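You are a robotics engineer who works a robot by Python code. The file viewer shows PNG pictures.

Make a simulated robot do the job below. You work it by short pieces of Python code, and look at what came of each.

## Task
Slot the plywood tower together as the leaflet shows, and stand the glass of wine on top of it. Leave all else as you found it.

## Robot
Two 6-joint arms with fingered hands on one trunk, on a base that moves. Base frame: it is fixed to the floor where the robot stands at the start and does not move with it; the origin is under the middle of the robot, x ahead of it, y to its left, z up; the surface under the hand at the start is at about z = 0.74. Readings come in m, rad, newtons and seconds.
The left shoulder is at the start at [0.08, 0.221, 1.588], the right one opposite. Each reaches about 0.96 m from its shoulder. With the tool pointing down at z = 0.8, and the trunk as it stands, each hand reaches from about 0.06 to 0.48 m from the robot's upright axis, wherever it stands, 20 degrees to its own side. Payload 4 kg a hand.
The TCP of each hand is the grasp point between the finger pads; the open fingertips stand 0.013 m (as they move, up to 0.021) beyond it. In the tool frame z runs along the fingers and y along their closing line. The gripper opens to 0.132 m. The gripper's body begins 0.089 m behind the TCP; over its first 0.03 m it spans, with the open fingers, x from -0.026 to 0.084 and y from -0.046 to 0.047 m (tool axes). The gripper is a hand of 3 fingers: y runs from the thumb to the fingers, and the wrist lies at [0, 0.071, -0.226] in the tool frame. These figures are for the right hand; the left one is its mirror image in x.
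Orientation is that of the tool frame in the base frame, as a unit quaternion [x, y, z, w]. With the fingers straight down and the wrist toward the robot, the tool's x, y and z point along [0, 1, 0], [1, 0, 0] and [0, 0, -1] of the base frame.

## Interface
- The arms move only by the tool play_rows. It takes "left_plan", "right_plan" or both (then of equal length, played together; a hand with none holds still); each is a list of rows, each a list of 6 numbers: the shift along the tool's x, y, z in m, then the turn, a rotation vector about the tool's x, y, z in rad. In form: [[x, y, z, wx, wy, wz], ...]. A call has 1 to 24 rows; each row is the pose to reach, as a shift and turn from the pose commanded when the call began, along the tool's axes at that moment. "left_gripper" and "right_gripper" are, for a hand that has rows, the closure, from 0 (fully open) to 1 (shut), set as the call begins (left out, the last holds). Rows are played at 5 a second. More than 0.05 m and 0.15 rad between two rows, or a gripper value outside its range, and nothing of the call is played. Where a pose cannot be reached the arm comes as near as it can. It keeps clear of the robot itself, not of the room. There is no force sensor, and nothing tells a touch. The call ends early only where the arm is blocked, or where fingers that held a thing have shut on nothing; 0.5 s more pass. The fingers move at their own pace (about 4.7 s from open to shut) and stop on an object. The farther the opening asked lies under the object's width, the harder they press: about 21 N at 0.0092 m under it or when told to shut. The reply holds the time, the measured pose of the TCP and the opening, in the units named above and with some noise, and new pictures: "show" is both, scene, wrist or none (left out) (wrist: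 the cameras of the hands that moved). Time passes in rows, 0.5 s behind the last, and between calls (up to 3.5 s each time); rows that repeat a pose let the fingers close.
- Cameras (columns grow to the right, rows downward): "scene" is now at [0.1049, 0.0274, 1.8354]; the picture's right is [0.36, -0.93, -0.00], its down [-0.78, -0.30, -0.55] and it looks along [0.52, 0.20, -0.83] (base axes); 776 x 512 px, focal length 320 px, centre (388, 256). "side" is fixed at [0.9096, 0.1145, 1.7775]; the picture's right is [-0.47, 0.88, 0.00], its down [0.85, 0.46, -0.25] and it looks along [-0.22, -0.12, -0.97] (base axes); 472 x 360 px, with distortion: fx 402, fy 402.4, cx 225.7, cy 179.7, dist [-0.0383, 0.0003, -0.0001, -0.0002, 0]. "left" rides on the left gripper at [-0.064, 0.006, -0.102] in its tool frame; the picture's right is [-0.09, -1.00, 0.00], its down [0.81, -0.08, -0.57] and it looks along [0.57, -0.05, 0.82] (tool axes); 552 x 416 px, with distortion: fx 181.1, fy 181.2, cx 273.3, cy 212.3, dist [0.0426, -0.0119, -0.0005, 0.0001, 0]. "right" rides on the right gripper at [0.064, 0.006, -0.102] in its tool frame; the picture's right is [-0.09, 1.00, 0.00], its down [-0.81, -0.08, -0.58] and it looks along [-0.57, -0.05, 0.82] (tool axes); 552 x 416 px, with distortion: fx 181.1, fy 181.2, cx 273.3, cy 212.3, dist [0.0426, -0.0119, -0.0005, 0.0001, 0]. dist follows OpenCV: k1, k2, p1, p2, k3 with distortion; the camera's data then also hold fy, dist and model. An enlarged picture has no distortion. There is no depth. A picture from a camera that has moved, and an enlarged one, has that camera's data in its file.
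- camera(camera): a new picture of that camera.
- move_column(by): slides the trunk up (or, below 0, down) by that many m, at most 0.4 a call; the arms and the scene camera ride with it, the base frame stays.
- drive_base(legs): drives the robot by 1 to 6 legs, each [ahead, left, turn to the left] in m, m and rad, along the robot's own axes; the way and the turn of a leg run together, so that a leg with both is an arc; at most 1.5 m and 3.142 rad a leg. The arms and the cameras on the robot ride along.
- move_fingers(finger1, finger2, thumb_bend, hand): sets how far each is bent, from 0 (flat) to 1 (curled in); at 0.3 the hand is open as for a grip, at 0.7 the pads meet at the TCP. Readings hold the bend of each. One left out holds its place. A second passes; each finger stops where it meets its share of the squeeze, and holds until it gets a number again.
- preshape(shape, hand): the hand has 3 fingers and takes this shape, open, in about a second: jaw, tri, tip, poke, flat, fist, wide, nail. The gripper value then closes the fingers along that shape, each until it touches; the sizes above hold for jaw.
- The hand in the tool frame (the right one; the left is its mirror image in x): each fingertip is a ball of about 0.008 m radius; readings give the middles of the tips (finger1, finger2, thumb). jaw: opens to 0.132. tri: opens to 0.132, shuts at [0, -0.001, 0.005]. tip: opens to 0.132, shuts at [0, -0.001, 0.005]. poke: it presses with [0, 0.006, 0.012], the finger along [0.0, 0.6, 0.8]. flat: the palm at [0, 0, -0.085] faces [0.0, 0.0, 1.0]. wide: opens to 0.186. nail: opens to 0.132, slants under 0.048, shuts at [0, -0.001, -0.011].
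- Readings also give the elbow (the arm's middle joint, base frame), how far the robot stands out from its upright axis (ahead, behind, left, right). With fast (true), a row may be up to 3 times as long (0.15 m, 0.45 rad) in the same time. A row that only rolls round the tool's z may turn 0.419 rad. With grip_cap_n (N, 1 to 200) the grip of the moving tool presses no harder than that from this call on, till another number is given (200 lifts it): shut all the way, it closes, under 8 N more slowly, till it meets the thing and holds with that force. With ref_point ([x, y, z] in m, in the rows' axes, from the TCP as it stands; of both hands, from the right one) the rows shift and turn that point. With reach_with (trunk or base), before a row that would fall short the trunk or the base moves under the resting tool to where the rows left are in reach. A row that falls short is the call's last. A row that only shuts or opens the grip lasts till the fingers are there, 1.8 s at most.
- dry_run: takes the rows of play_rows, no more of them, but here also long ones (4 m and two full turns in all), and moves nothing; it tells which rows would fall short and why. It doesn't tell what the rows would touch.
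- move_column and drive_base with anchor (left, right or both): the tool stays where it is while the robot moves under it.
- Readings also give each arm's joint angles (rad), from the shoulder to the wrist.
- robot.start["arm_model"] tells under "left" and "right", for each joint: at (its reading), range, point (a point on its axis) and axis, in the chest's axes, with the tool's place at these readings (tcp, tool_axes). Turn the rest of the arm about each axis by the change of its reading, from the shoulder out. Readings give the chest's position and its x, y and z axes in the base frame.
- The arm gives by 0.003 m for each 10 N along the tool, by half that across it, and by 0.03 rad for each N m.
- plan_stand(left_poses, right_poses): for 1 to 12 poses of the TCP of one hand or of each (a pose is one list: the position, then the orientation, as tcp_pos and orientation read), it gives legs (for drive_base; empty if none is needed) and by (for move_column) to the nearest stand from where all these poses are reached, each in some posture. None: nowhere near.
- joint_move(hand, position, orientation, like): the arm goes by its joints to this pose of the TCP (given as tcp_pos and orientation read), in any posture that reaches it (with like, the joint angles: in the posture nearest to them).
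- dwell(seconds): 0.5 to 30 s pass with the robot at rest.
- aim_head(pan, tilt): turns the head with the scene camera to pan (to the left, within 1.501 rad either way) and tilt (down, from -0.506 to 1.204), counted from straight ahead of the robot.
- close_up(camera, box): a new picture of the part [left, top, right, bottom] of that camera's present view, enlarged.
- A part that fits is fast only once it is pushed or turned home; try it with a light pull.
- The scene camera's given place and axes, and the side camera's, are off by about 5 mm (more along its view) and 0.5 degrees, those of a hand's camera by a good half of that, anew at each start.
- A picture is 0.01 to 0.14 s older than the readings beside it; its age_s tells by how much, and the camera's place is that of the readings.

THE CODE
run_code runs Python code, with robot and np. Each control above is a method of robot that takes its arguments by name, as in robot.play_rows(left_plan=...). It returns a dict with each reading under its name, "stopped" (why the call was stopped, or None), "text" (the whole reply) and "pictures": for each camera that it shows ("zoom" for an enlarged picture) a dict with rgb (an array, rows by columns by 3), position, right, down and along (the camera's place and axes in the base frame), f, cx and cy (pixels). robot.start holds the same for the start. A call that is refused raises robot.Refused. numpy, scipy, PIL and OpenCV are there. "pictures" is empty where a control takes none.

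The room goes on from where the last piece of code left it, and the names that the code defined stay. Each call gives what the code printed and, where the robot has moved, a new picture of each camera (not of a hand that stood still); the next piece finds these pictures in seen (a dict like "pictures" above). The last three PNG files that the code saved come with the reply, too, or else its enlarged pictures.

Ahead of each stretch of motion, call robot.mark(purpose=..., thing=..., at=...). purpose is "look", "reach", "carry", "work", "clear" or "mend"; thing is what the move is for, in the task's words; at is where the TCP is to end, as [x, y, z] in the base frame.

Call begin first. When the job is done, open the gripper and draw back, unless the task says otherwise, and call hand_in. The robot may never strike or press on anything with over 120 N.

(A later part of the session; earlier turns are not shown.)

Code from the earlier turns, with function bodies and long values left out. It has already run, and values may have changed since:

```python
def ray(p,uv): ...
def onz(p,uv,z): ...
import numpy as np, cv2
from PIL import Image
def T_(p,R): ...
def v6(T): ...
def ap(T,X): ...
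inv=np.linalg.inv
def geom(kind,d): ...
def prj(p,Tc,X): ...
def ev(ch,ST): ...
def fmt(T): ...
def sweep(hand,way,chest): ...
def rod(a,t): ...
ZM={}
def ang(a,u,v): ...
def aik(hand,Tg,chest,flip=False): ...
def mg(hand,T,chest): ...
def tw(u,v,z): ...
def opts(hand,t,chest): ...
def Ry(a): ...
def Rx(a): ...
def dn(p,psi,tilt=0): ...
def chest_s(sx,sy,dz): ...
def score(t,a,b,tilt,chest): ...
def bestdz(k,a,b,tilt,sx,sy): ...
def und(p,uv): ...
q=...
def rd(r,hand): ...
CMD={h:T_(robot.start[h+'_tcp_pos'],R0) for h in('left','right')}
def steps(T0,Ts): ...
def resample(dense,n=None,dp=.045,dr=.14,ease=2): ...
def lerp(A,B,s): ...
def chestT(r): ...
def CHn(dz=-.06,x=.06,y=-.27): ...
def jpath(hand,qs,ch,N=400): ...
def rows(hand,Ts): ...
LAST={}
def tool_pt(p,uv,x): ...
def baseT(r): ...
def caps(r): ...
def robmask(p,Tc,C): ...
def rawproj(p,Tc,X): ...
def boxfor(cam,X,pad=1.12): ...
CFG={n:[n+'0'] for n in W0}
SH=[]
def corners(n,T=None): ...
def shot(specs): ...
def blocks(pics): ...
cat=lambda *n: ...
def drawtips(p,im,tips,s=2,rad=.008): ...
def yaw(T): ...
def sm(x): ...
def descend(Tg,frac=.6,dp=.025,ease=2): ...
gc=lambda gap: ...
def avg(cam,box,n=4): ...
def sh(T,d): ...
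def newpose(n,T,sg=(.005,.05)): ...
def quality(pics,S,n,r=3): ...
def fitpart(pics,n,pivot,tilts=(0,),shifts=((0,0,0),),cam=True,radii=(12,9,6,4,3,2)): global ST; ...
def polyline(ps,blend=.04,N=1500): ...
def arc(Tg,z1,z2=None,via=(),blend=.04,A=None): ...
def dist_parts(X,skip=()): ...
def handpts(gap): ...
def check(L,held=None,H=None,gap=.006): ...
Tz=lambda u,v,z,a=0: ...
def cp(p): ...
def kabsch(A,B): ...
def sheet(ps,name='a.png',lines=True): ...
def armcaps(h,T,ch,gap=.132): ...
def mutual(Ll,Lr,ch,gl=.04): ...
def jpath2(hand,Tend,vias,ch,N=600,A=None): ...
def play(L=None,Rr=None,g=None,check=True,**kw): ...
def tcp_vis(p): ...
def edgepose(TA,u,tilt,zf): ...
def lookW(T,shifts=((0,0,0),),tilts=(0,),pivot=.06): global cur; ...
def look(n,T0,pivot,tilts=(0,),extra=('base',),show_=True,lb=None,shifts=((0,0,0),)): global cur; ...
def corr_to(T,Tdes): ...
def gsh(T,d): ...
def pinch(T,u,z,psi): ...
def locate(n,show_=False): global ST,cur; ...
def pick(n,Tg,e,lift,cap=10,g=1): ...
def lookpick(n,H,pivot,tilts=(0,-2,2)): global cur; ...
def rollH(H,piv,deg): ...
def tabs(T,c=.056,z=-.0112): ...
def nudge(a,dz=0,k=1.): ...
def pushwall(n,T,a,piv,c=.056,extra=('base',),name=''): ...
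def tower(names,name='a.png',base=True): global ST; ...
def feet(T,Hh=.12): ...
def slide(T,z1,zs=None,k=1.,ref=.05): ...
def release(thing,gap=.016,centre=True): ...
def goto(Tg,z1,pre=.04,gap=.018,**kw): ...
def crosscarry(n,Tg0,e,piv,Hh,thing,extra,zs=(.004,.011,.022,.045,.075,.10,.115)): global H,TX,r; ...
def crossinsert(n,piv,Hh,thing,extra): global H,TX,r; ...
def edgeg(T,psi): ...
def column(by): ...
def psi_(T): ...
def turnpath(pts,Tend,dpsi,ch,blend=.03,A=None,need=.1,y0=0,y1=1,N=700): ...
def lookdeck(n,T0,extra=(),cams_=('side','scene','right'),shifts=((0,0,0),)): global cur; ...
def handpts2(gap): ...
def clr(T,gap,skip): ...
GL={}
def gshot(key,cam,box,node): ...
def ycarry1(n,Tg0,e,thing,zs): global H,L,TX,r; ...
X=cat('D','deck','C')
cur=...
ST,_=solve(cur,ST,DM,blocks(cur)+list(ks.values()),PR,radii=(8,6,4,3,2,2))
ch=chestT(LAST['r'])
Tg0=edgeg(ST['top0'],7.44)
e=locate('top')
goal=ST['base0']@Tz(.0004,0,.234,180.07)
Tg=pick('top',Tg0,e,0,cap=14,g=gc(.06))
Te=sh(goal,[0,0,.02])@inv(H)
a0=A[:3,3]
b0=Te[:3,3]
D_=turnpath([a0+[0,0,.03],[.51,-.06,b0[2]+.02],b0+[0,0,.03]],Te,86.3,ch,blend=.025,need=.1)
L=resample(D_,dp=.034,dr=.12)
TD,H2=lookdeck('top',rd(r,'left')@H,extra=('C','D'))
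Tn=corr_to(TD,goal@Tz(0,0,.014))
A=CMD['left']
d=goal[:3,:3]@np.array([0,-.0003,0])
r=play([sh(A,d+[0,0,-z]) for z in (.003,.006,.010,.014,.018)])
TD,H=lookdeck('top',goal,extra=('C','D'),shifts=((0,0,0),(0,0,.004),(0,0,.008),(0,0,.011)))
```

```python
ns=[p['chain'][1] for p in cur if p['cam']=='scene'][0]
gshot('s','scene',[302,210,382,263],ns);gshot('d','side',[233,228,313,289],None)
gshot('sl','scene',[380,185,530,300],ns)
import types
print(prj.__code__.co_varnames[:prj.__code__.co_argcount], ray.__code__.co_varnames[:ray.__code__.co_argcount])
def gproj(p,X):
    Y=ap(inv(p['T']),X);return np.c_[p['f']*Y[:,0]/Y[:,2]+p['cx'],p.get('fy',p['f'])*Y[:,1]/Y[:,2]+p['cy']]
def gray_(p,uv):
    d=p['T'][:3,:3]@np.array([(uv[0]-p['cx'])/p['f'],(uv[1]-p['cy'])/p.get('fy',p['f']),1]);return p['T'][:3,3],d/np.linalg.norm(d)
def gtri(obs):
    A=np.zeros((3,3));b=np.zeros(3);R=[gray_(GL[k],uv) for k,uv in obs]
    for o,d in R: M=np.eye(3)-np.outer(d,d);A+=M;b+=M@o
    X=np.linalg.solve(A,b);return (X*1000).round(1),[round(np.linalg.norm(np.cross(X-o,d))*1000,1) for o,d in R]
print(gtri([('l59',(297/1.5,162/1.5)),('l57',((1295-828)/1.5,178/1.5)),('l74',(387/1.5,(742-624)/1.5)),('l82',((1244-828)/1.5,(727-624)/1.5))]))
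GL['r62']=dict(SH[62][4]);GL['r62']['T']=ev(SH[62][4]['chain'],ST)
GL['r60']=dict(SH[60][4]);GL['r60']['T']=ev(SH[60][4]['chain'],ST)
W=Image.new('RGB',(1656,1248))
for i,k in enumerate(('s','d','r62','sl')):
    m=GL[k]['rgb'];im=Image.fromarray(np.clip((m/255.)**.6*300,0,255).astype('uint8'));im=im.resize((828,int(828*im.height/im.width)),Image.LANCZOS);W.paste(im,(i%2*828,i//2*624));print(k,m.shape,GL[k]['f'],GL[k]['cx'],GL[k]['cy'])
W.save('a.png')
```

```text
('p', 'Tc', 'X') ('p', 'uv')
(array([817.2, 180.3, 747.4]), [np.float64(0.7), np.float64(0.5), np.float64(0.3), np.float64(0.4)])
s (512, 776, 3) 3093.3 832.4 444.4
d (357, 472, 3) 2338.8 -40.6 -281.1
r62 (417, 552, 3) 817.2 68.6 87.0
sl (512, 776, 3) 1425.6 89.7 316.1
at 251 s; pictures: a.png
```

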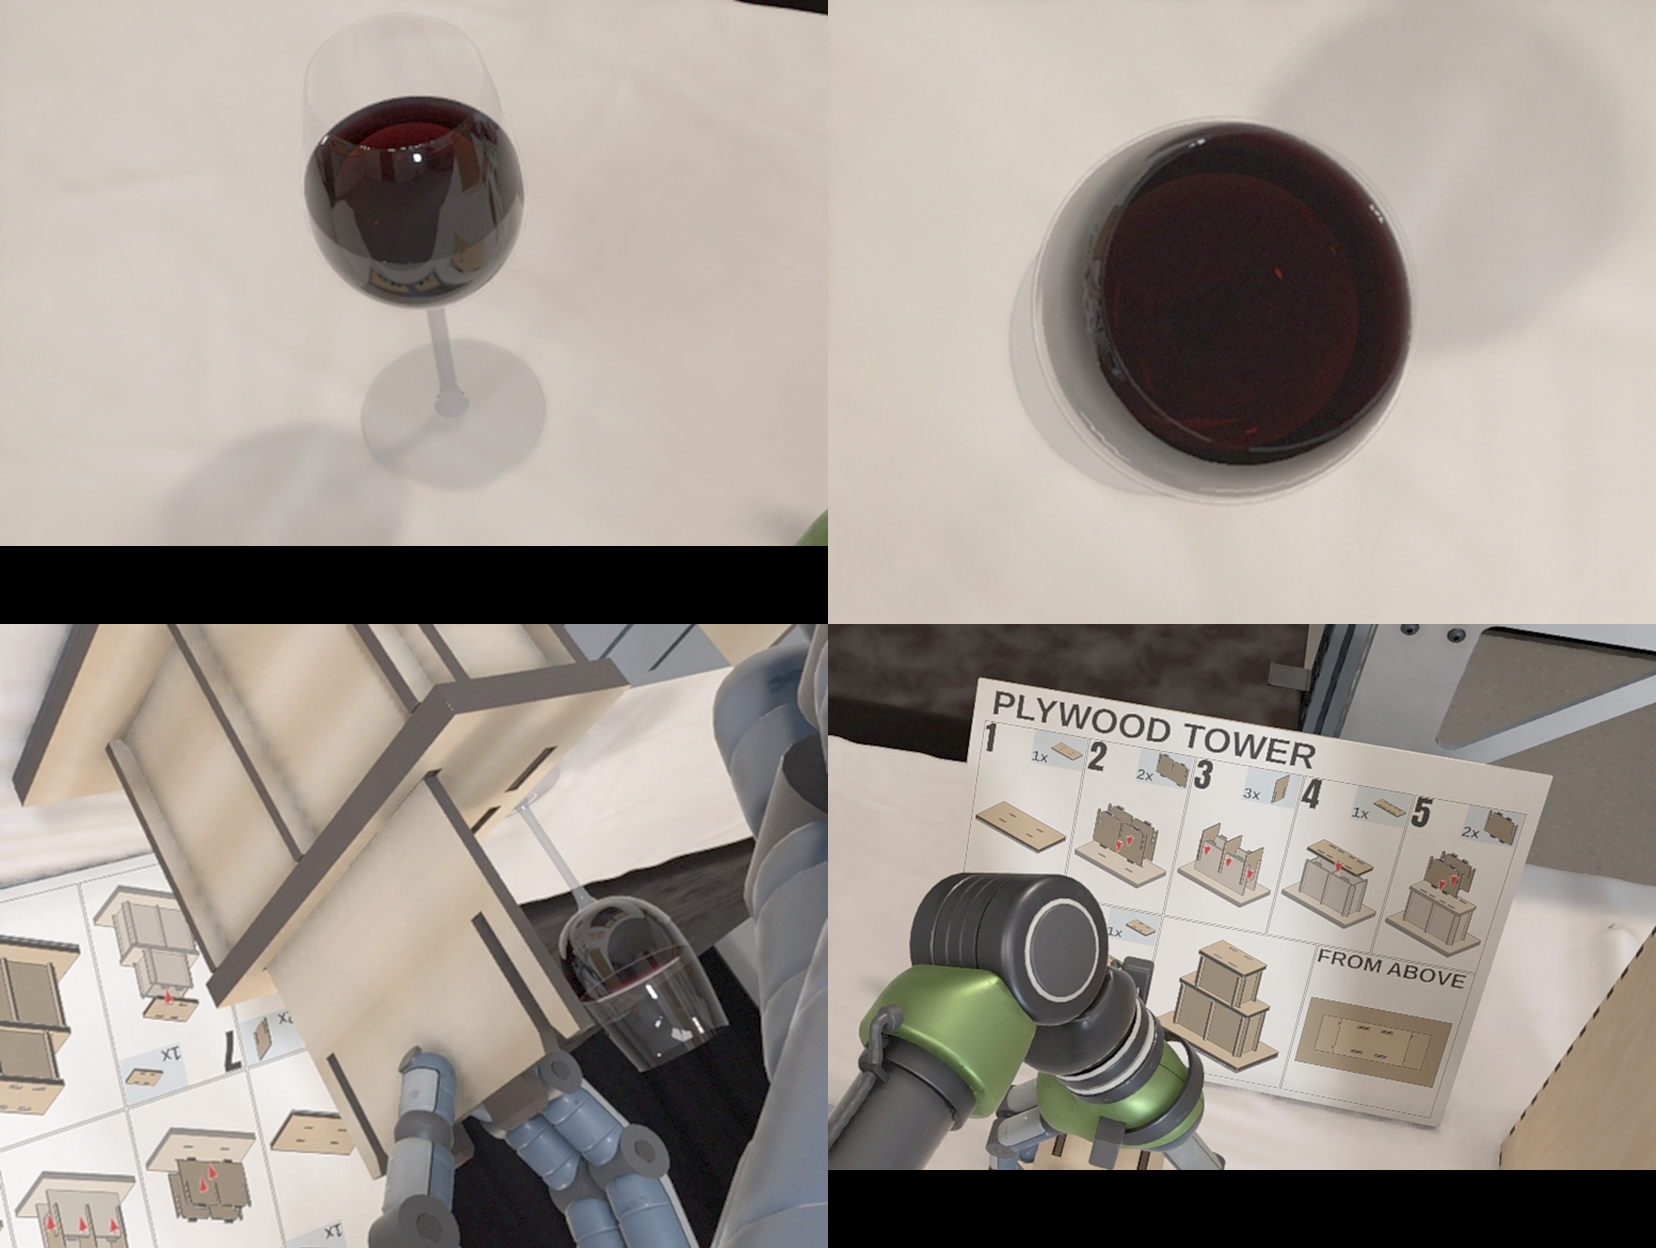

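```python
import cv2
G0=np.array([.8172,.1803,.7405])
def rect(p,G=G0,s=4):
    o=p['T'][:3,3];v=G-o;n=np.array([v[1],-v[0],0]);n/=np.linalg.norm(n)
    rr,zz=np.meshgrid(np.arange(-55*s,55*s)/s/1000,np.arange(240*s,-15*s,-1)/s/1000)
    X=G+rr.reshape(-1,1)*n+zz.reshape(-1,1)*[0,0,1];uv=gproj(p,X).astype('float32')
    m=cv2.remap(np.clip((p['rgb']/255.)**.55*300,0,255).astype('uint8'),uv[:,0].reshape(rr.shape)-.5,uv[:,1].reshape(rr.shape)-.5,cv2.INTER_CUBIC)
    for z in range(0,240,10):
        for x in range(-50,51,10): cv2.circle(m,((x+55)*s,(240-z)*s),1,(0,255,0),-1)
        cv2.putText(m,str(z),(0,(240-z)*s-3),0,.4,(255,255,0))
    return m
Image.fromarray(np.hstack([rect(GL[k]) for k in('r62','r60','l82','l59')])).save('a.png')
```

```text
at 251 s; pictures: a.png
```

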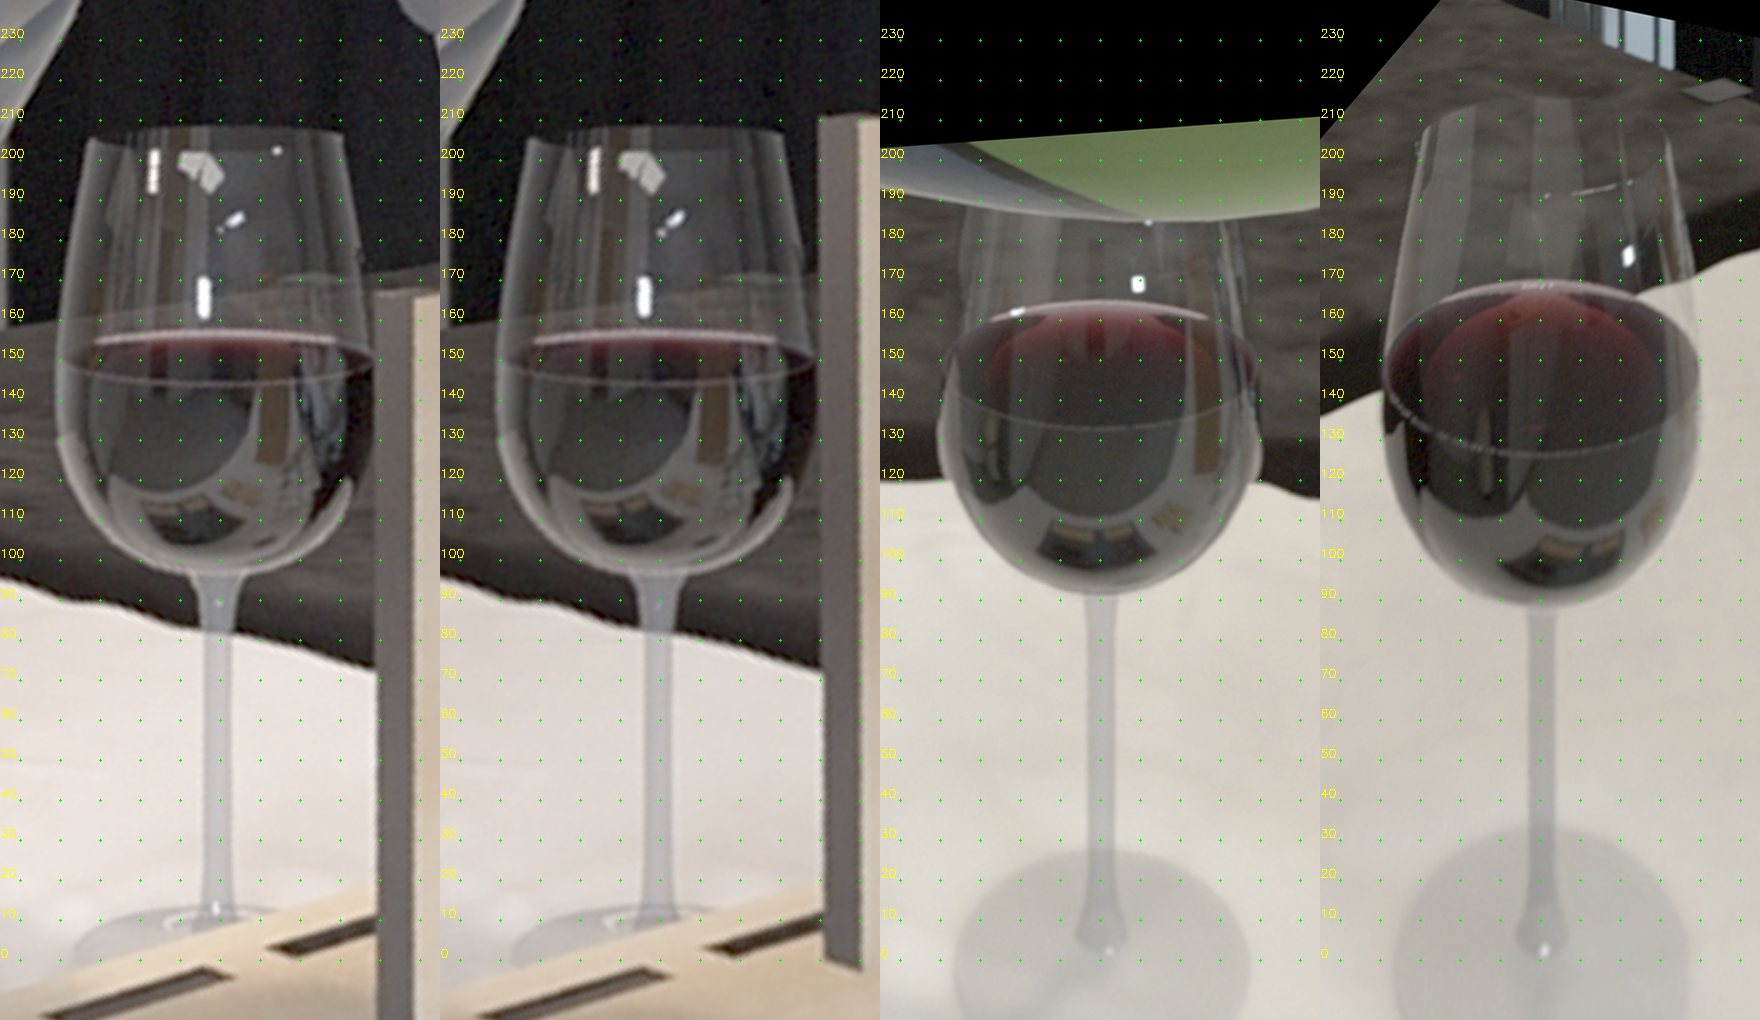

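```python
r=LAST['r'];print(r['text'][:2500])
am=robot.start['arm_model']['left'];print(am if len(str(am))<2500 else str(am)[:2500])
T0,ps_,ax_,wl=ZM['left'];print('axis7 in tool',T0[:3,:3].T@ax_[6],wl)
def side(G,az,pit=0,depth=.018,h=.137):
    a,p=np.radians(az),np.radians(pit);z=np.array([np.cos(a)*np.cos(p),np.sin(a)*np.cos(p),-np.sin(p)]);y=np.array([-np.sin(a),np.cos(a),0])
    return T_(G+[0,0,h]+z*depth,np.c_[np.cross(y,z),y,z])
G1=ap(ev(CFG['top'],ST),[0,0,0]);print(G1)
ch=chestT(r)
for drop in(.18,.22,.26,.30):
    c=sh(ch,[0,0,-drop])
    print('drop',drop,'right',[None if (q:=aik('right',CMD['right'],c,f)) is None else q.round(2).tolist() for f in(0,1)])
    for pit in(0,12):
        for az in(-25,-10,5,20):
            q=aik('left',side(G0,az,pit),c)
            if q is not None: print('  pit',pit,'az',az,q.round(2),aik('left',side(G0,az,pit,depth=-.08),c).round(2))
```

```text
t: 250.8
left_tcp_pos: [0.5769, -0.2035, 0.9927]
left_orientation: [-0.036, 0.999, 0.008, 0.002]
left_finger_gap: 0.0697
left_shape: jaw
left_bend: [0.48, 0.48, 0.49]
left_fingertips: [[-0.0112, 0.0448, 0.0053], [0.012, 0.0439, 0.0044], [0.0002, -0.0438, 0.0043]]
left_joint angles: [-0.201, 0.152, 0.0, 1.52, 0.653, -1.477, 1.847]
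left_elbow: [0.2341, -0.066, 1.2246]
right_tcp_pos: [0.3443, -0.4584, 1.0153]
right_orientation: [-0.186, 0.944, 0.214, 0.168]
right_finger_gap: 0.1314
right_shape: jaw
right_bend: [0.3, 0.3, 0.3]
right_fingertips: [[0.012, 0.0738, 0.0049], [-0.0124, 0.0743, 0.0045], [-0.0001, -0.0747, 0.0042]]
right_joint angles: [0.126, -0.721, 0.0, 2.255, -0.141, -1.042, -1.902]
right_elbow: [-0.0782, -0.4624, 1.2825]
left joints allow a turn about the tool's z of: [0.873, -1.047]
trunk travel left (down, up): [-0.84, 0.0]
robot x, y, heading: [0.0613, -0.2673, -0.004]
stands out: [0.604, 0.29, 0.305, 0.301]
chest position: [0.0605, -0.2686, 1.5877]
chest axes: [[1.0, -0.004, -0.0003], [0.004, 1.0, 0.0003], [0.0003, -0.0003, 1.0]]
head pan, tilt: [0.37, 0.979]
{'at': [0.26826, 0.73356, 0.0, 0.42272, -0.17645, -1.8305, -0.2536], 'range': [[-1.8675, 1.8675], [-1.15192, 2.16421], [0.0, 0.0], [0.03491, 2.56563], [-2.86234, 2.86234], [-2.00713, 2.00713], [-3.00197, 3.00197]], 'point': [[0.0737, 0.2199, 0.1042], [0.074, 0.2199, 0.0005], [0.147, 0.2399, -0.0827], [0.3443, 0.2941, -0.2515], [0.4264, 0.3166, -0.33], [0.632, 0.3731, -0.4229], [0.5873, 0.3731, -0.4768]], 'axis': [[-0.0037, -0.0006, 1.0], [0.265, -0.9643, 0.0004], [0.0, 0.0, 0.0], [0.265, -0.9643, 0.0004], [-0.8841, -0.2428, 0.3993], [0.1933, -0.9679, -0.1605], [0.6381, -0.0002, 0.7699]], 'slides': [False, False, False, False, False, False, False], 'tcp': [0.5627, 0.3731, -0.6489], 'tool_axes': [[-0.0001, 1.0, 0.0003], [1.0, 0.0001, 0.006], [0.006, 0.0003, -1.0]]}
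axis7 in tool [-0.      0.6427 -0.7661] [ 0.0001  0.0707 -0.2256]
[ 0.5751 -0.2028  0.9944]
drop 0.18 right [[0.12, -0.6, 0.0, 2.74, -0.12, -1.65, -1.98], [0.12, -0.6, 0.0, 2.74, 3.02, 1.65, 1.16]]
  pit 12 az 20 [ 0.46  0.56  0.    0.53  1.8  -0.83 -0.37] [ 0.48  0.15  0.    1.23  1.53 -0.82  0.02]
drop 0.22 right [[0.12, -0.49, 0.0, 2.83, -0.13, -1.85, -2.0], [0.12, -0.49, 0.0, 2.83, 3.01, 1.85, 1.14]]
  pit 0 az 20 [ 0.46  0.54  0.    0.55  1.99 -0.9  -0.62] [ 0.48  0.16  0.    1.15  1.81 -0.86 -0.35]
  pit 12 az 5 [ 0.54  0.62  0.    0.56  1.57 -1.13 -0.22] [ 0.63  0.25  0.    1.21  1.44 -1.24  0.08]
  pit 12 az 20 [ 0.46  0.45  0.    0.85  1.61 -0.8  -0.09] [ 0.48  0.12  0.    1.38  1.41 -0.83  0.19]
drop 0.26 right [[0.11, -0.33, 0.0, 2.91, -0.14, -2.08, -2.04], [0.11, -0.33, 0.0, 2.91, 3.0, 2.08, 1.11]]
  pit 0 az 5 [ 0.55  0.6   0.    0.58  1.74 -1.18 -0.42] [ 0.64  0.25  0.    1.14  1.63 -1.25 -0.19]
  pit 0 az 20 [ 0.46  0.44  0.    0.86  1.82 -0.84 -0.37] [ 0.48  0.12  0.    1.32  1.69 -0.83 -0.18]
  pit 12 az 5 [ 0.54  0.53  0.    0.84  1.48 -1.14 -0.01] [ 0.63  0.23  0.    1.36  1.39 -1.26  0.21]
  pit 12 az 20 [ 0.46  0.4   0.    1.04  1.46 -0.8   0.12] [ 0.48  0.11  0.    1.51  1.31 -0.86  0.35]
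drop 0.3 right [[0.11, -0.1, 0.0, 2.97, -0.18, -2.37, -2.09], [0.11, -0.1, 0.0, 2.97, 2.96, 2.37, 1.05]]
  pit 0 az 5 [ 0.55  0.52  0.    0.86  1.66 -1.16 -0.21] [ 0.64  0.22  0.    1.3   1.58 -1.25 -0.05]
  pit 0 az 20 [ 0.46  0.39  0.    1.05  1.69 -0.81 -0.17] [ 0.48  0.1   0.    1.46  1.58 -0.83 -0.01]
  pit 12 az -10 [ 0.6   0.69  0.    0.69  1.43 -1.45 -0.04] [ 0.73  0.42  0.    1.2   1.41 -1.61  0.18]
  pit 12 az 5 [ 0.54  0.49  0.    1.02  1.42 -1.16  0.15] [ 0.63  0.23  0.    1.48  1.36 -1.28  0.33]
  pit 12 az 20 [ 0.46  0.38  0.    1.19  1.34 -0.83  0.3 ] [ 0.48  0.11  0.    1.63  1.22 -0.89  0.5 ]
at 251 s; pictures: none, as the robot has not moved
```

```python
p=robot.camera(camera='scene')['pictures']['scene']
for uv in((445,419),(607,457),(304,388)): print(onz(p,uv,.74).round(3))
for drop in(0,.13,.27):
    c=sh(ch,[0,0,-drop]);print('drop',drop)
    for az in(-70,-55,-40,-25,-10,5):
        qs=[aik('left',T,c) for T in(side(G1,az),side(G1+[0,0,.04],az),side(G1,az,depth=-.09))]
        print('  az',az,*[q.round(2) for q in qs])
```

```text
[ 0.346 -0.359  0.74 ]
[ 0.418 -0.824  0.74 ]
[0.27 0.09 0.74]
drop 0
  az -70 [ 0.15  0.19  0.    1.2   1.48 -2.06 -0.2 ] [ 0.15  0.16  0.    1.36  1.55 -2.07 -0.05] [ 0.4   0.17  0.    1.24  1.42 -2.3  -0.22]
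  az -55 [ 0.15  0.03  0.    1.41  1.54 -1.8  -0.14] [ 0.15  0.01  0.    1.55  1.57 -1.81 -0.01] [ 0.43 -0.07  0.    1.51  1.5  -2.08 -0.14]
  az -40 [ 0.11 -0.12  0.    1.57  1.58 -1.5  -0.12] [ 0.11 -0.14  0.    1.7   1.57 -1.5  -0.01] [ 0.41 -0.29  0.    1.71  1.54 -1.8  -0.15]
  az -25 [-0.   -0.24  0.    1.68  1.64 -1.13 -0.15] [-0.   -0.26  0.    1.81  1.58 -1.13 -0.02] [ 0.24 -0.48  0.    1.84  1.61 -1.37 -0.21]
  az -10 [-0.19 -0.32  0.    1.74  1.76 -0.69 -0.24] [-0.19 -0.34  0.    1.87  1.62 -0.68 -0.06] [-0.21 -0.59  0.    1.9   1.89 -0.7  -0.4 ]
  az 5 [-0.42 -0.33  0.    1.74  2.25 -0.24 -0.69] [-0.42 -0.35  0.    1.88  1.78 -0.19 -0.21] [-0.75 -0.54  0.    1.88 -2.57 -0.27 -2.12]
drop 0.13
  az -70 [ 0.15  0.16  0.    1.63  1.69 -2.06  0.25] [ 0.15  0.18  0.    1.72  1.75 -2.04  0.37] [ 0.4   0.14  0.    1.66  1.77 -2.29  0.3 ]
  az -55 [ 0.15  0.01  0.    1.81  1.63 -1.8   0.26] [ 0.15  0.03  0.    1.9   1.66 -1.79  0.38] [ 0.43 -0.08  0.    1.91  1.71 -2.07  0.29]
  az -40 [ 0.11 -0.14  0.    1.96  1.55 -1.5   0.26] [ 0.11 -0.12  0.    2.06  1.54 -1.5   0.38] [ 0.41 -0.31  0.    2.11  1.62 -1.79  0.24]
  az -25 [-0.   -0.26  0.    2.07  1.46 -1.14  0.27] [-0.   -0.24  0.    2.17  1.4  -1.16  0.4 ] [ 0.24 -0.53  0.    2.25  1.54 -1.37  0.16]
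  az -10 [-0.19 -0.34  0.    2.14  1.3  -0.71  0.35] [-0.19 -0.32  0.    2.24  1.17 -0.75  0.52] [-0.21 -0.66  0.    2.32  1.46 -0.67  0.15]
  az 5 [-0.42 -0.35  0.    2.14  0.71 -0.29  0.88] [-0.42 -0.33  0.    2.25  0.51 -0.39  1.1 ] [-0.75 -0.6   0.    2.29 -0.88 -0.19  2.44]
drop 0.27
  az -70 [ 0.15  0.27  0.    1.91  1.87 -1.97  0.67] [ 0.15  0.33  0.    1.96  1.91 -1.94  0.78] [ 0.4   0.25  0.    1.93  2.06 -2.16  0.77]
  az -55 [ 0.15  0.13  0.    2.09  1.72 -1.76  0.67] [ 0.15  0.2   0.    2.15  1.74 -1.74  0.79] [ 0.43  0.05  0.    2.2   1.91 -1.97  0.75]
  az -40 [ 0.11  0.    0.    2.26  1.53 -1.51  0.69] [ 0.11  0.07  0.    2.31  1.52 -1.52  0.82] [ 0.41 -0.17  0.    2.43  1.72 -1.74  0.71]
  az -25 [-0.   -0.12  0.    2.38  1.28 -1.23  0.75] [-0.   -0.04  0.    2.45  1.23 -1.28  0.89] [ 0.24 -0.4   0.    2.6   1.45 -1.41  0.65]
  az -10 [-0.19 -0.2   0.    2.46  0.9  -0.93  0.92] [-0.19 -0.11  0.    2.52  0.83 -1.03  1.06] [-0.2  -0.56  0.    2.69  0.97 -0.85  0.8 ]
  az 5 [-0.42 -0.21  0.    2.47  0.29 -0.71  1.35] [-0.42 -0.12  0.    2.53  0.25 -0.86  1.41] [-0.75 -0.48  0.    2.66 -0.25 -0.62  1.78]
at 251 s; pictures: none, as the robot has not moved
```

```python
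Tt=tcp_vis(cur[0]);nl=cur[0]['chain'][1];nr=[p['chain'][1] for p in cur if p['cam']=='right'][0]
Xh=ap(Tt,[[x,y,z] for x in(-.03,.03) for y in(-.06,.06) for z in(-.09,.01)])
gshot('h_l','left',[40,100,300,296],nl);gshot('h_l2','left',[270,150,500,323],nl);gshot('h_s','scene',boxfor('scene',Xh),ns);gshot('h_d','side',boxfor('side',Xh),None);gshot('h_r','right',boxfor('right',Xh),nr)
def hov(k,pts,s=1.5):
    p=GL[k];m=np.clip((p['rgb']/255.)**.6*300,0,255).astype('uint8');s=828/m.shape[1];m=cv2.resize(m,None,fx=s,fy=s,interpolation=cv2.INTER_CUBIC)
    for u in gproj(p,ap(Tt,pts)): cv2.circle(m,tuple((u*s).round().astype(int).tolist()),2,(0,255,0),-1)
    return Image.fromarray(m)
y=.044;f=(y-.022)/.052
pts=[(x,s*yy,zz) for x,s in((-.021,1),(-.009,-1)) for yy,zz in((.033,-.088),(.049+.010*f,-.045-.005*f),(.036+.035*f,-.012-.005*f))]+LAST['r']['left_fingertips']
W=Image.new('RGB',(1656,1248))
for i,k in enumerate(('h_l','h_l2','h_d','h_s')): W.paste(hov(k,pts),(i%2*828,i//2*624))
W.save('a.png');hov('h_r',pts).save('b.png')
```

```text
at 251 s; pictures: a.png, b.png
```

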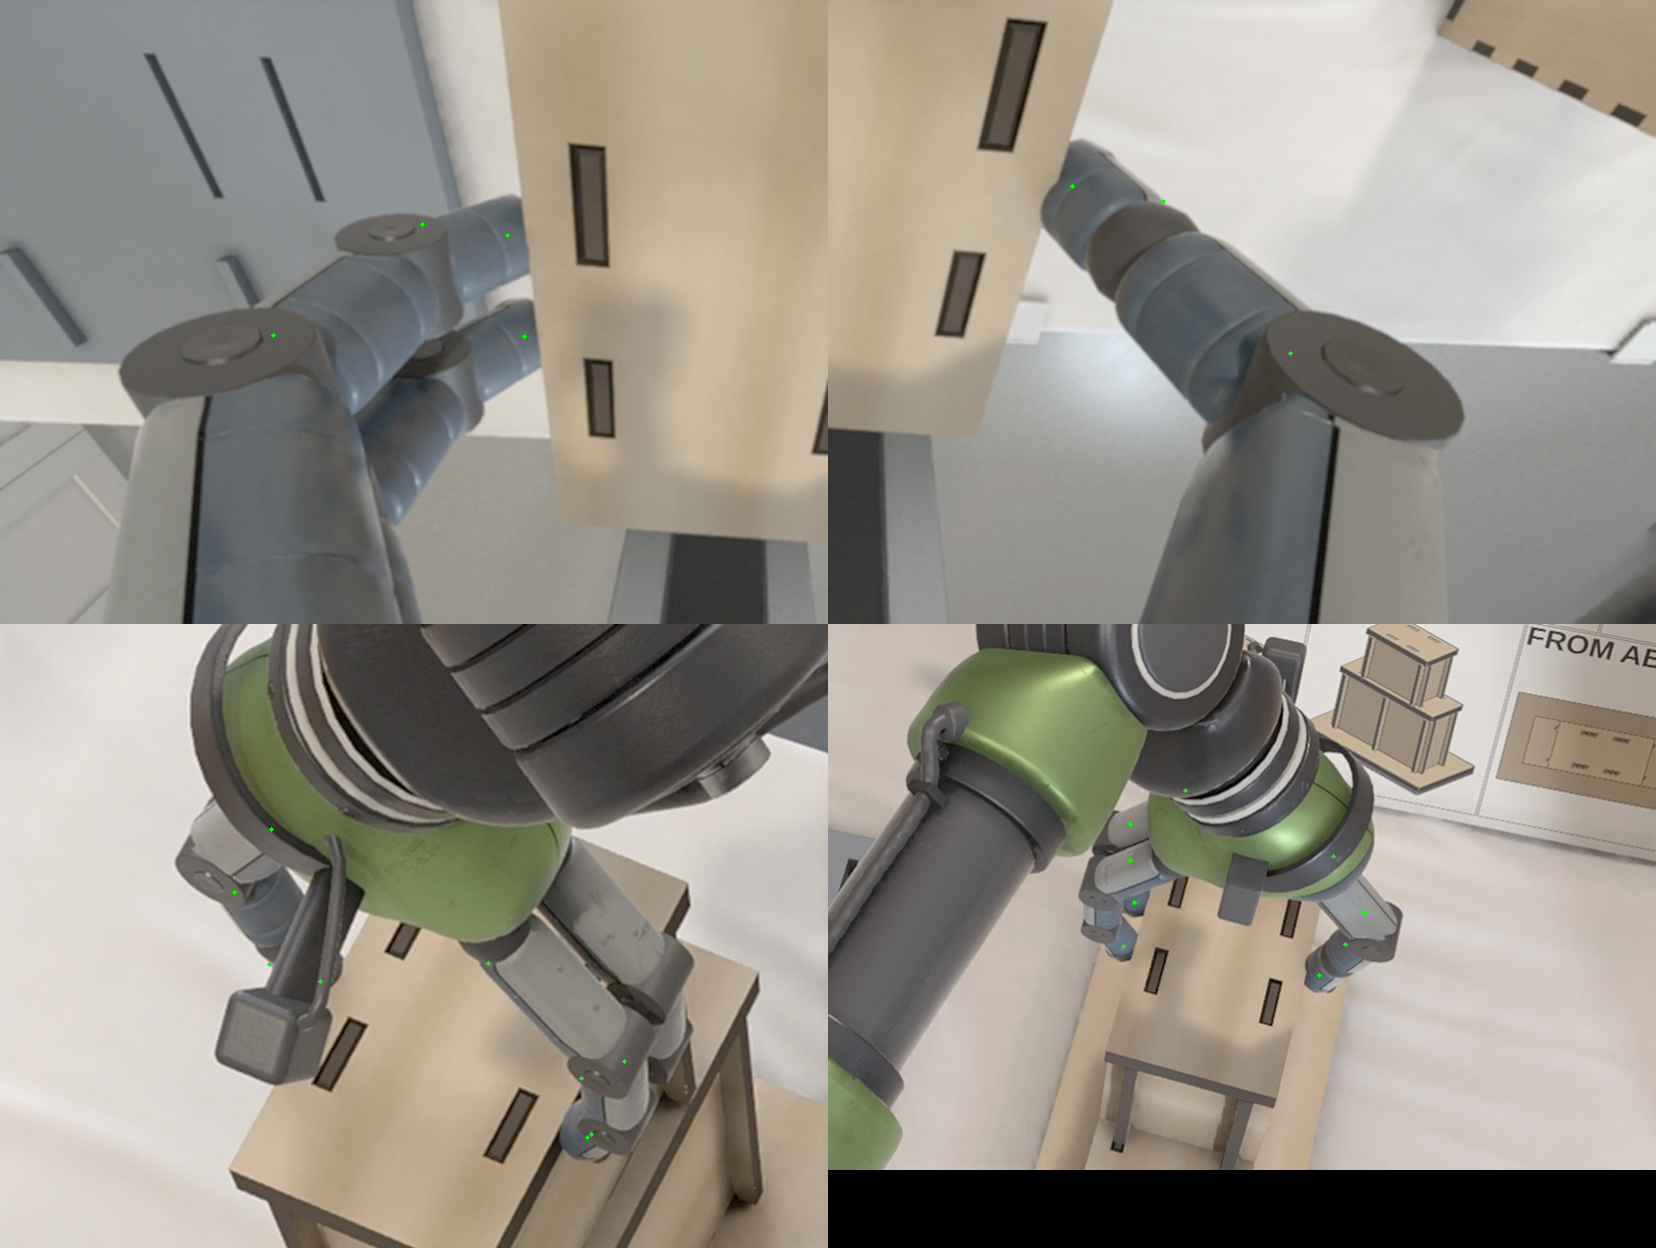

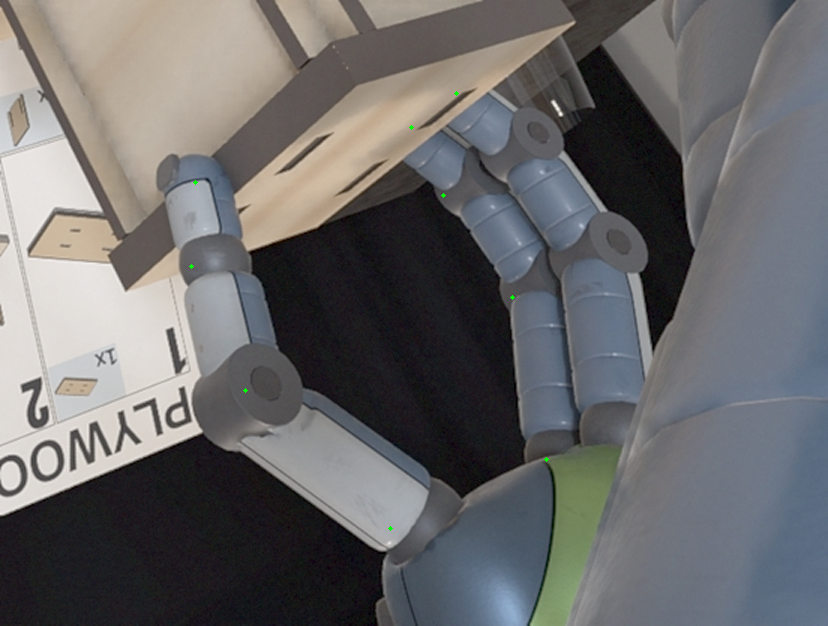

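```python
def ht(obs):
    X,res=gtri([(k,np.array(uv)*GL[k]['rgb'].shape[1]/828) for k,uv in obs]);return (ap(inv(Tt),X/1000)*1000).round(1),res
for n,o in dict(fd=[('h_l',(392,229)),('h_d',(602,513))],fk=[('h_l',(222,343)),('h_d',(595,453))],tk=[('h_l2',(537,362)),('h_d',(208,256))],
   fd2=[('h_r',(539,132)),('h_s',(269,309))],fk2=[('h_r',(620,241)),('h_s',(270,275))],tk2=[('h_r',(266,383)),('h_s',(544,325))],td=[('h_r',(214,262)),('h_l2',(315,253)),('h_s',(510,339))]).items(): print(n,*ht(o))
```

```text
fd [-20.2  55.  -15.6] [np.float64(0.2), np.float64(0.2)]
fk [-20.7  57.3 -49.3] [np.float64(0.3), np.float64(0.3)]
tk [ -9.9 -60.4 -49. ] [np.float64(0.4), np.float64(0.4)]
fd2 [ 18.7  56.  -14.7] [np.float64(0.3), np.float64(0.3)]
fk2 [ 19.6  57.7 -48.8] [np.float64(0.5), np.float64(0.5)]
tk2 [  8.7 -59.4 -49.9] [np.float64(0.4), np.float64(0.4)]
td [  0.9 -50.  -16.2] [np.float64(1.0), np.float64(0.7), np.float64(1.3)]
at 251 s; pictures: none, as the robot has not moved
```

```python
drop=.26;AZ0,AZ1=12,-43;DEP=.002
c2=sh(ch,[0,0,-drop])
camT=inv(rd(LAST['r'],'right'))@GL['h_r']['T']
Rc=CMD['right'];print(fmt(Rc),aik('right',Rc,ch).round(2))
v=G1-(Rc@camT)[:3,3];axh=np.array([v[1],-v[0],0]);axh/=np.linalg.norm(axh)
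for dx,dz in((0,.11),(0,.13),(.02,.15),(.04,.18)):
  for pit in(0,.2,.35,.5):
    T=T_(Rc[:3,3]+[dx,0,dz],rod(axh,pit)@Rc[:3,:3]);q=aik('right',T,ch)
    Y=ap(inv(sh(T,[0,0,-drop])@camT),[G1,G1+[0,0,.1],G1-[0,0,.2]]);uv=(Y[:,:2]/Y[:,2:]*181+[273,212]).round()
    print(dx,dz,pit,q.round(2),'cam z',(T@camT)[2,3].round(3)-drop,uv.tolist(),end=' ');mutual([side(G1,AZ1)],[T],ch)
```

```text
[  344.97  -458.93  1014.42] mm  [ 157.93   23.40 -162.26] deg [ 0.12 -0.7   0.    2.25 -0.14 -1.06 -1.9 ]
0 0.11 0 [ 0.12 -0.69  0.    2.56 -0.13 -1.38 -1.94] cam z 0.9279999999999999 [[370.0, 319.0], [408.0, 383.0], [319.0, 233.0]] arm-arm/testwall mm 232/121
0 0.11 0.2 [ 0.42 -0.78  0.    2.53  0.2  -1.17 -2.22] cam z 0.9059999999999999 [[349.0, 284.0], [377.0, 330.0], [305.0, 209.0]] arm-arm/testwall mm 239/137
0 0.11 0.35 [ 0.68 -0.8   0.    2.47  0.49 -1.15 -2.5 ] cam z 0.8879999999999999 [[336.0, 262.0], [359.0, 301.0], [294.0, 192.0]] arm-arm/testwall mm 206/148
0 0.11 0.5 [ 0.91 -0.79  0.    2.39  0.75 -1.22 -2.74] cam z 0.869 [[324.0, 241.0], [344.0, 276.0], [284.0, 174.0]] arm-arm/testwall mm 151/159
0 0.13 0 [ 0.12 -0.67  0.    2.62 -0.12 -1.45 -1.95] cam z 0.948 [[364.0, 309.0], [399.0, 368.0], [315.0, 226.0]] arm-arm/testwall mm 234/119
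0 0.13 0.2 [ 0.42 -0.77  0.    2.58  0.19 -1.24 -2.2 ] cam z 0.9259999999999999 [[344.0, 275.0], [371.0, 320.0], [301.0, 203.0]] arm-arm/testwall mm 241/133
0 0.13 0.35 [ 0.68 -0.8   0.    2.53  0.48 -1.2  -2.47] cam z 0.9079999999999999 [[331.0, 254.0], [354.0, 292.0], [290.0, 185.0]] arm-arm/testwall mm 207/143
0 0.13 0.5 [ 0.91 -0.8   0.    2.45  0.74 -1.26 -2.7 ] cam z 0.889 [[320.0, 235.0], [340.0, 269.0], [280.0, 167.0]] arm-arm/testwall mm 151/148
0.02 0.15 0 [ 0.1  -0.57  0.    2.64 -0.13 -1.57 -1.95] cam z 0.968 [[365.0, 296.0], [401.0, 355.0], [315.0, 216.0]] arm-arm/testwall mm 224/98
0.02 0.15 0.2 [ 0.36 -0.68  0.    2.61  0.15 -1.34 -2.12] cam z 0.946 [[345.0, 265.0], [373.0, 310.0], [301.0, 192.0]] arm-arm/testwall mm 231/110
0.02 0.15 0.35 [ 0.57 -0.73  0.    2.57  0.41 -1.25 -2.32] cam z 0.9279999999999999 [[333.0, 245.0], [356.0, 284.0], [291.0, 174.0]] arm-arm/testwall mm 233/115
0.02 0.15 0.5 [ 0.78 -0.75  0.    2.5   0.67 -1.24 -2.52] cam z 0.909 [[321.0, 226.0], [342.0, 261.0], [280.0, 156.0]] arm-arm/testwall mm 186/120
0.04 0.18 0 [ 0.09 -0.44  0.    2.67 -0.14 -1.73 -1.96] cam z 0.998 [[362.0, 278.0], [398.0, 334.0], [313.0, 201.0]] arm-arm/testwall mm 219/72
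0.04 0.18 0.2 [ 0.31 -0.57  0.    2.66  0.12 -1.49 -2.05] cam z 0.976 [[344.0, 250.0], [372.0, 295.0], [299.0, 178.0]] arm-arm/testwall mm 227/78
0.04 0.18 0.35 [ 0.49 -0.64  0.    2.62  0.35 -1.35 -2.19] cam z 0.958 [[332.0, 231.0], [356.0, 271.0], [289.0, 160.0]] arm-arm/testwall mm 233/82
0.04 0.18 0.5 [ 0.67 -0.68  0.    2.56  0.59 -1.29 -2.35] cam z 0.9390000000000001 [[321.0, 213.0], [343.0, 249.0], [278.0, 141.0]] arm-arm/testwall mm 214/86
at 251 s; pictures: none, as the robot has not moved
```

```python
A=CMD['left'];L1=[sh(A,[0,0,z]) for z in(.002,.003,.004,.010,.021,.035)];A1=L1[-1]
P1=side(G0+[0,0,drop],AZ0,depth=-.075)
Dl=jpath2('left',P1,[],ch,A=A1);L2=resample(Dl,dp=.04,dr=.135,ease=2)
R1=T_(Rc[:3,3]+[0,0,.1],rod(axh,.2)@Rc[:3,:3]);R2=resample(jpath2('right',R1,[],ch),n=len(L2))
CMD['left']=A1;check(L2,gap=.115);CMD['left']=A;mutual(L2,R2,ch,gl=.115)
for T in L2: print((T[:3,3]*1000).round(),T[:3,2].round(2),aik('left',T,ch).round(2))
print(aik('right',R1,ch).round(2))
X,rx=armcaps('right',sh(R1,[0,0,-drop]),c2);print('right lowest',(X[:,2]-rx).min())
for T in(sh(P1,[0,0,-drop]),side(G0,AZ0,depth=DEP),side(G1,AZ1,depth=DEP),side(G1,AZ1,depth=-.08)):
    X,rx=armcaps('left',T,c2,.115);d,w=dist_parts(X);print(aik('left',T,c2).round(2),'lowest',(X[:,2]-rx).min().round(3),(d-rx).min().round(3),w[(d-rx).argmin()],end=' ');mutual([T],[sh(R1,[0,0,-drop])],c2)
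print(robot.dry_run(left_plan=rows('left',L1+L2),right_plan=rows('right',[Rc]*6+R2))['text'] if len(L2)<=18 else len(L2))
```

```text
Traceback (most recent call last):
  File "code130", line 5, in <module>
    CMD['left']=A1;check(L2,gap=.115);CMD['left']=A;mutual(L2,R2,ch,gl=.115)
                   ~~~~~^^^^^^^^^^^^^
  File "code31", line 31, in check
    Ts=[lerp(a,b,s) for s in(.33,.66,1)];d,w=dist_parts(np.vstack([ap(T,hp) for T in Ts]),(held,));d=d-np.tile(hr,3);o='%d%s'%(d.min()*1000,w[d.argmin()])
                                             ~~~~~~~~~~^^^^^^^^^^^^^^^^^^^^^^^^^^^^^^^^^^^^^^^^^^^
  File "code31", line 13, in dist_parts
    G=GG(DM);best=np.full(len(X),9.);who=np.array(['']*len(X),object)
  File "code13", line 130, in GG
    def GG(d): return {k:geom(k,d) for k in set(KIND.values())}
                         ~~~~^^^^^
TypeError: rect() takes from 1 to 3 positional arguments but 5 were given
at 251 s; pictures: none, as the robot has not moved
```

```python
CMD['left']=A
rectify=rect
import linecache,dis
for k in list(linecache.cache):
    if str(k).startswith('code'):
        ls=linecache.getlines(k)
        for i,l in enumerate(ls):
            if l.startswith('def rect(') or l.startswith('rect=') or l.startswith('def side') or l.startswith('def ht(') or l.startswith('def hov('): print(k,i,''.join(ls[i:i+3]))
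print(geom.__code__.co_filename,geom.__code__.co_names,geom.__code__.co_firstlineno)
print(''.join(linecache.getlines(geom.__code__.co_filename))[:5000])
```

```text
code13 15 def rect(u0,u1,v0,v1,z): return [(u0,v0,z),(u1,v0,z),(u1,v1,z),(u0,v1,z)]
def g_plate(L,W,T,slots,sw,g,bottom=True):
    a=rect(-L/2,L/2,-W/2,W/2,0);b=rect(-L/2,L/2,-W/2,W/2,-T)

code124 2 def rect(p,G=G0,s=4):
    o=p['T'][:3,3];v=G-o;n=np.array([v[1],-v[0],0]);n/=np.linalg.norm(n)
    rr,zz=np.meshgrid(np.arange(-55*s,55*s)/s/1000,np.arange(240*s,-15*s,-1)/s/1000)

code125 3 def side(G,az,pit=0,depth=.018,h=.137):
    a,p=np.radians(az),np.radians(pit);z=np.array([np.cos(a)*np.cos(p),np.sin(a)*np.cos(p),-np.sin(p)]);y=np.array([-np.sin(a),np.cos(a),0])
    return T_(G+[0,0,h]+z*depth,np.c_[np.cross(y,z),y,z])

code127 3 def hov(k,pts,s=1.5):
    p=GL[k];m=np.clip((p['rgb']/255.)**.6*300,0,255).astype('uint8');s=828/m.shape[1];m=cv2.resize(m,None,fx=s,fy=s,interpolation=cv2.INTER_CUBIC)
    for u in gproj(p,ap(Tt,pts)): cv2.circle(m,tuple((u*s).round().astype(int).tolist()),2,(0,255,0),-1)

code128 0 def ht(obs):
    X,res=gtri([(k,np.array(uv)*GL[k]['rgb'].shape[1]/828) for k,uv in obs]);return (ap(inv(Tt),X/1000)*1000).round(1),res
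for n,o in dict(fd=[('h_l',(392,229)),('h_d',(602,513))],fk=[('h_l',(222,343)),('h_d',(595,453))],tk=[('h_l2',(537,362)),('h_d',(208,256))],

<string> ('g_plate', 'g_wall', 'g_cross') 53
at 251 s; pictures: none, as the robot has not moved
```

```python
def rect(u0,u1,v0,v1,z): return [(u0,v0,z),(u1,v0,z),(u1,v1,z),(u0,v1,z)]
def gl_(co):
    s={i.argval for i in dis.get_instructions(co) if i.opname=='LOAD_GLOBAL'}
    for c in co.co_consts:
        if isinstance(c,types.CodeType): s|=gl_(c)
    return s
used=set()
for k,v in list(globals().items()):
    if isinstance(v,types.FunctionType) and v.__globals__ is globals(): used|=gl_(v.__code__)
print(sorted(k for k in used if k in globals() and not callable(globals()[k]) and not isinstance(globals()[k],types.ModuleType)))
print(fmt(CMD['left']),fmt(rd(LAST['r'],'left')))
CMD['left']=A1
try: check(L2,gap=.115)
finally: CMD['left']=A
mutual(L2,R2,ch,gl=.115)
for T in L2: print((T[:3,3]*1000).round(),T[:3,2].round(2),aik('left',T,ch).round(2))
print(aik('right',R1,ch).round(2))
X,rx=armcaps('right',sh(R1,[0,0,-drop]),c2);print('right lowest',(X[:,2]-rx).min())
for T in(sh(P1,[0,0,-drop]),side(G0,AZ0,depth=DEP),side(G1,AZ1,depth=DEP),side(G1,AZ1,depth=-.08)):
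    X,rx=armcaps('left',T,c2,.115);d,w=dist_parts(X);print(aik('left',T,c2).round(2),'lowest',(X[:,2]-rx).min().round(3),(d-rx).min().round(3),w[(d-rx).argmin()],end=' ');mutual([T],[sh(R1,[0,0,-drop])],c2)
print(robot.dry_run(left_plan=rows('left',L1+L2),right_plan=rows('right',[Rc]*6+R2))['text'] if len(L2)<=18 else len(L2))
```

```text
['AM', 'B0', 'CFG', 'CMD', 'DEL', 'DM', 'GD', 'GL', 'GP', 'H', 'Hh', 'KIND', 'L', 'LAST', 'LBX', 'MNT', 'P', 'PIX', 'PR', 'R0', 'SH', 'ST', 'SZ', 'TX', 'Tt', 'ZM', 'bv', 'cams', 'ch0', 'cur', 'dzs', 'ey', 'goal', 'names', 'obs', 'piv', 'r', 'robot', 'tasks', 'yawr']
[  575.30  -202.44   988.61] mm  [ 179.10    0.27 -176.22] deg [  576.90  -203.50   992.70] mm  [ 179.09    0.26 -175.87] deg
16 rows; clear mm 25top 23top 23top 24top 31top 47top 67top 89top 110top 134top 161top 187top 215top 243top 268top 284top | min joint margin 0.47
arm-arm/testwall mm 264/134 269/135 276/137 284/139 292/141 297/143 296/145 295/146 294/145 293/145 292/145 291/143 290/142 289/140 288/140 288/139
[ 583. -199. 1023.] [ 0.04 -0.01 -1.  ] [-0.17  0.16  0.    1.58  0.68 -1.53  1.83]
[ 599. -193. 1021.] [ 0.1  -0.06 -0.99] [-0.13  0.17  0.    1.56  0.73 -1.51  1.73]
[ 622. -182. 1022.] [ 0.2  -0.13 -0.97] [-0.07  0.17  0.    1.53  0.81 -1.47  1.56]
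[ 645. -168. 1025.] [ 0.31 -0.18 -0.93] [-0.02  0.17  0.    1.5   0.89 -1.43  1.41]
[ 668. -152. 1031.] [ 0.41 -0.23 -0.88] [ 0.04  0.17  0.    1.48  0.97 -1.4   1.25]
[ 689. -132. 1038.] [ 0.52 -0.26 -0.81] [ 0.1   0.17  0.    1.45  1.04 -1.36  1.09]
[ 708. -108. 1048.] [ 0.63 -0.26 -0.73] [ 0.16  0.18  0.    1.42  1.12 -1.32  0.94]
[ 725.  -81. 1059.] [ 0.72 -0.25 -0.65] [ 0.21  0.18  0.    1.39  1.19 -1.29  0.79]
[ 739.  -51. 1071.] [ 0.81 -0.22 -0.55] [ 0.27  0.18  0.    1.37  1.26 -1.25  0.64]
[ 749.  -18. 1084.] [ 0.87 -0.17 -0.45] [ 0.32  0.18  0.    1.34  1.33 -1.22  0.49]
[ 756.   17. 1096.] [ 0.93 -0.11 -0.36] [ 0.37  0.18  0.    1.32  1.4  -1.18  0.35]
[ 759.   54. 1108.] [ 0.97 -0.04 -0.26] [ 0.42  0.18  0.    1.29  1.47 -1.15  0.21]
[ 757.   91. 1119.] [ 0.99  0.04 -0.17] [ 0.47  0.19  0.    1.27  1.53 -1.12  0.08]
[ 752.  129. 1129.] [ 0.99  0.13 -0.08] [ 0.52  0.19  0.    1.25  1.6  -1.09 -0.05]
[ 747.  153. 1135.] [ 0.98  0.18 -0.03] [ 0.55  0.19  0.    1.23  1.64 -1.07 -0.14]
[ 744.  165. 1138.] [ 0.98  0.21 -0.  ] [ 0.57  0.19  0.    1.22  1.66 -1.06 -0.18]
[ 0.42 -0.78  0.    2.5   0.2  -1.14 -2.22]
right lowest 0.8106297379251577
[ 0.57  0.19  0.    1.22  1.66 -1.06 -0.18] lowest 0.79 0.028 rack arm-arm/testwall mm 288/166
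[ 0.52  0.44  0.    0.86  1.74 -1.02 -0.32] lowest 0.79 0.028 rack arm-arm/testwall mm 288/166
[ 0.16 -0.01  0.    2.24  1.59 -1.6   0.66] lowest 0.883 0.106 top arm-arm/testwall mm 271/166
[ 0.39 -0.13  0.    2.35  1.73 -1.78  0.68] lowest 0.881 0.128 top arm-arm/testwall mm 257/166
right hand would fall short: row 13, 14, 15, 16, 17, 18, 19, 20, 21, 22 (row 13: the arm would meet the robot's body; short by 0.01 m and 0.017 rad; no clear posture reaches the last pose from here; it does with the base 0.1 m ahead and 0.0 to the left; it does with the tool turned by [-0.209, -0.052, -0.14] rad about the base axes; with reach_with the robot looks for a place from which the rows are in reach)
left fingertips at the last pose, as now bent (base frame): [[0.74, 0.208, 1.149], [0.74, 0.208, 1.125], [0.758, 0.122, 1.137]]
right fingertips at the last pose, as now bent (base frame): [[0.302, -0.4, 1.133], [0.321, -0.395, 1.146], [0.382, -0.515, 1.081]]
at 251 s; pictures: scene, side
```

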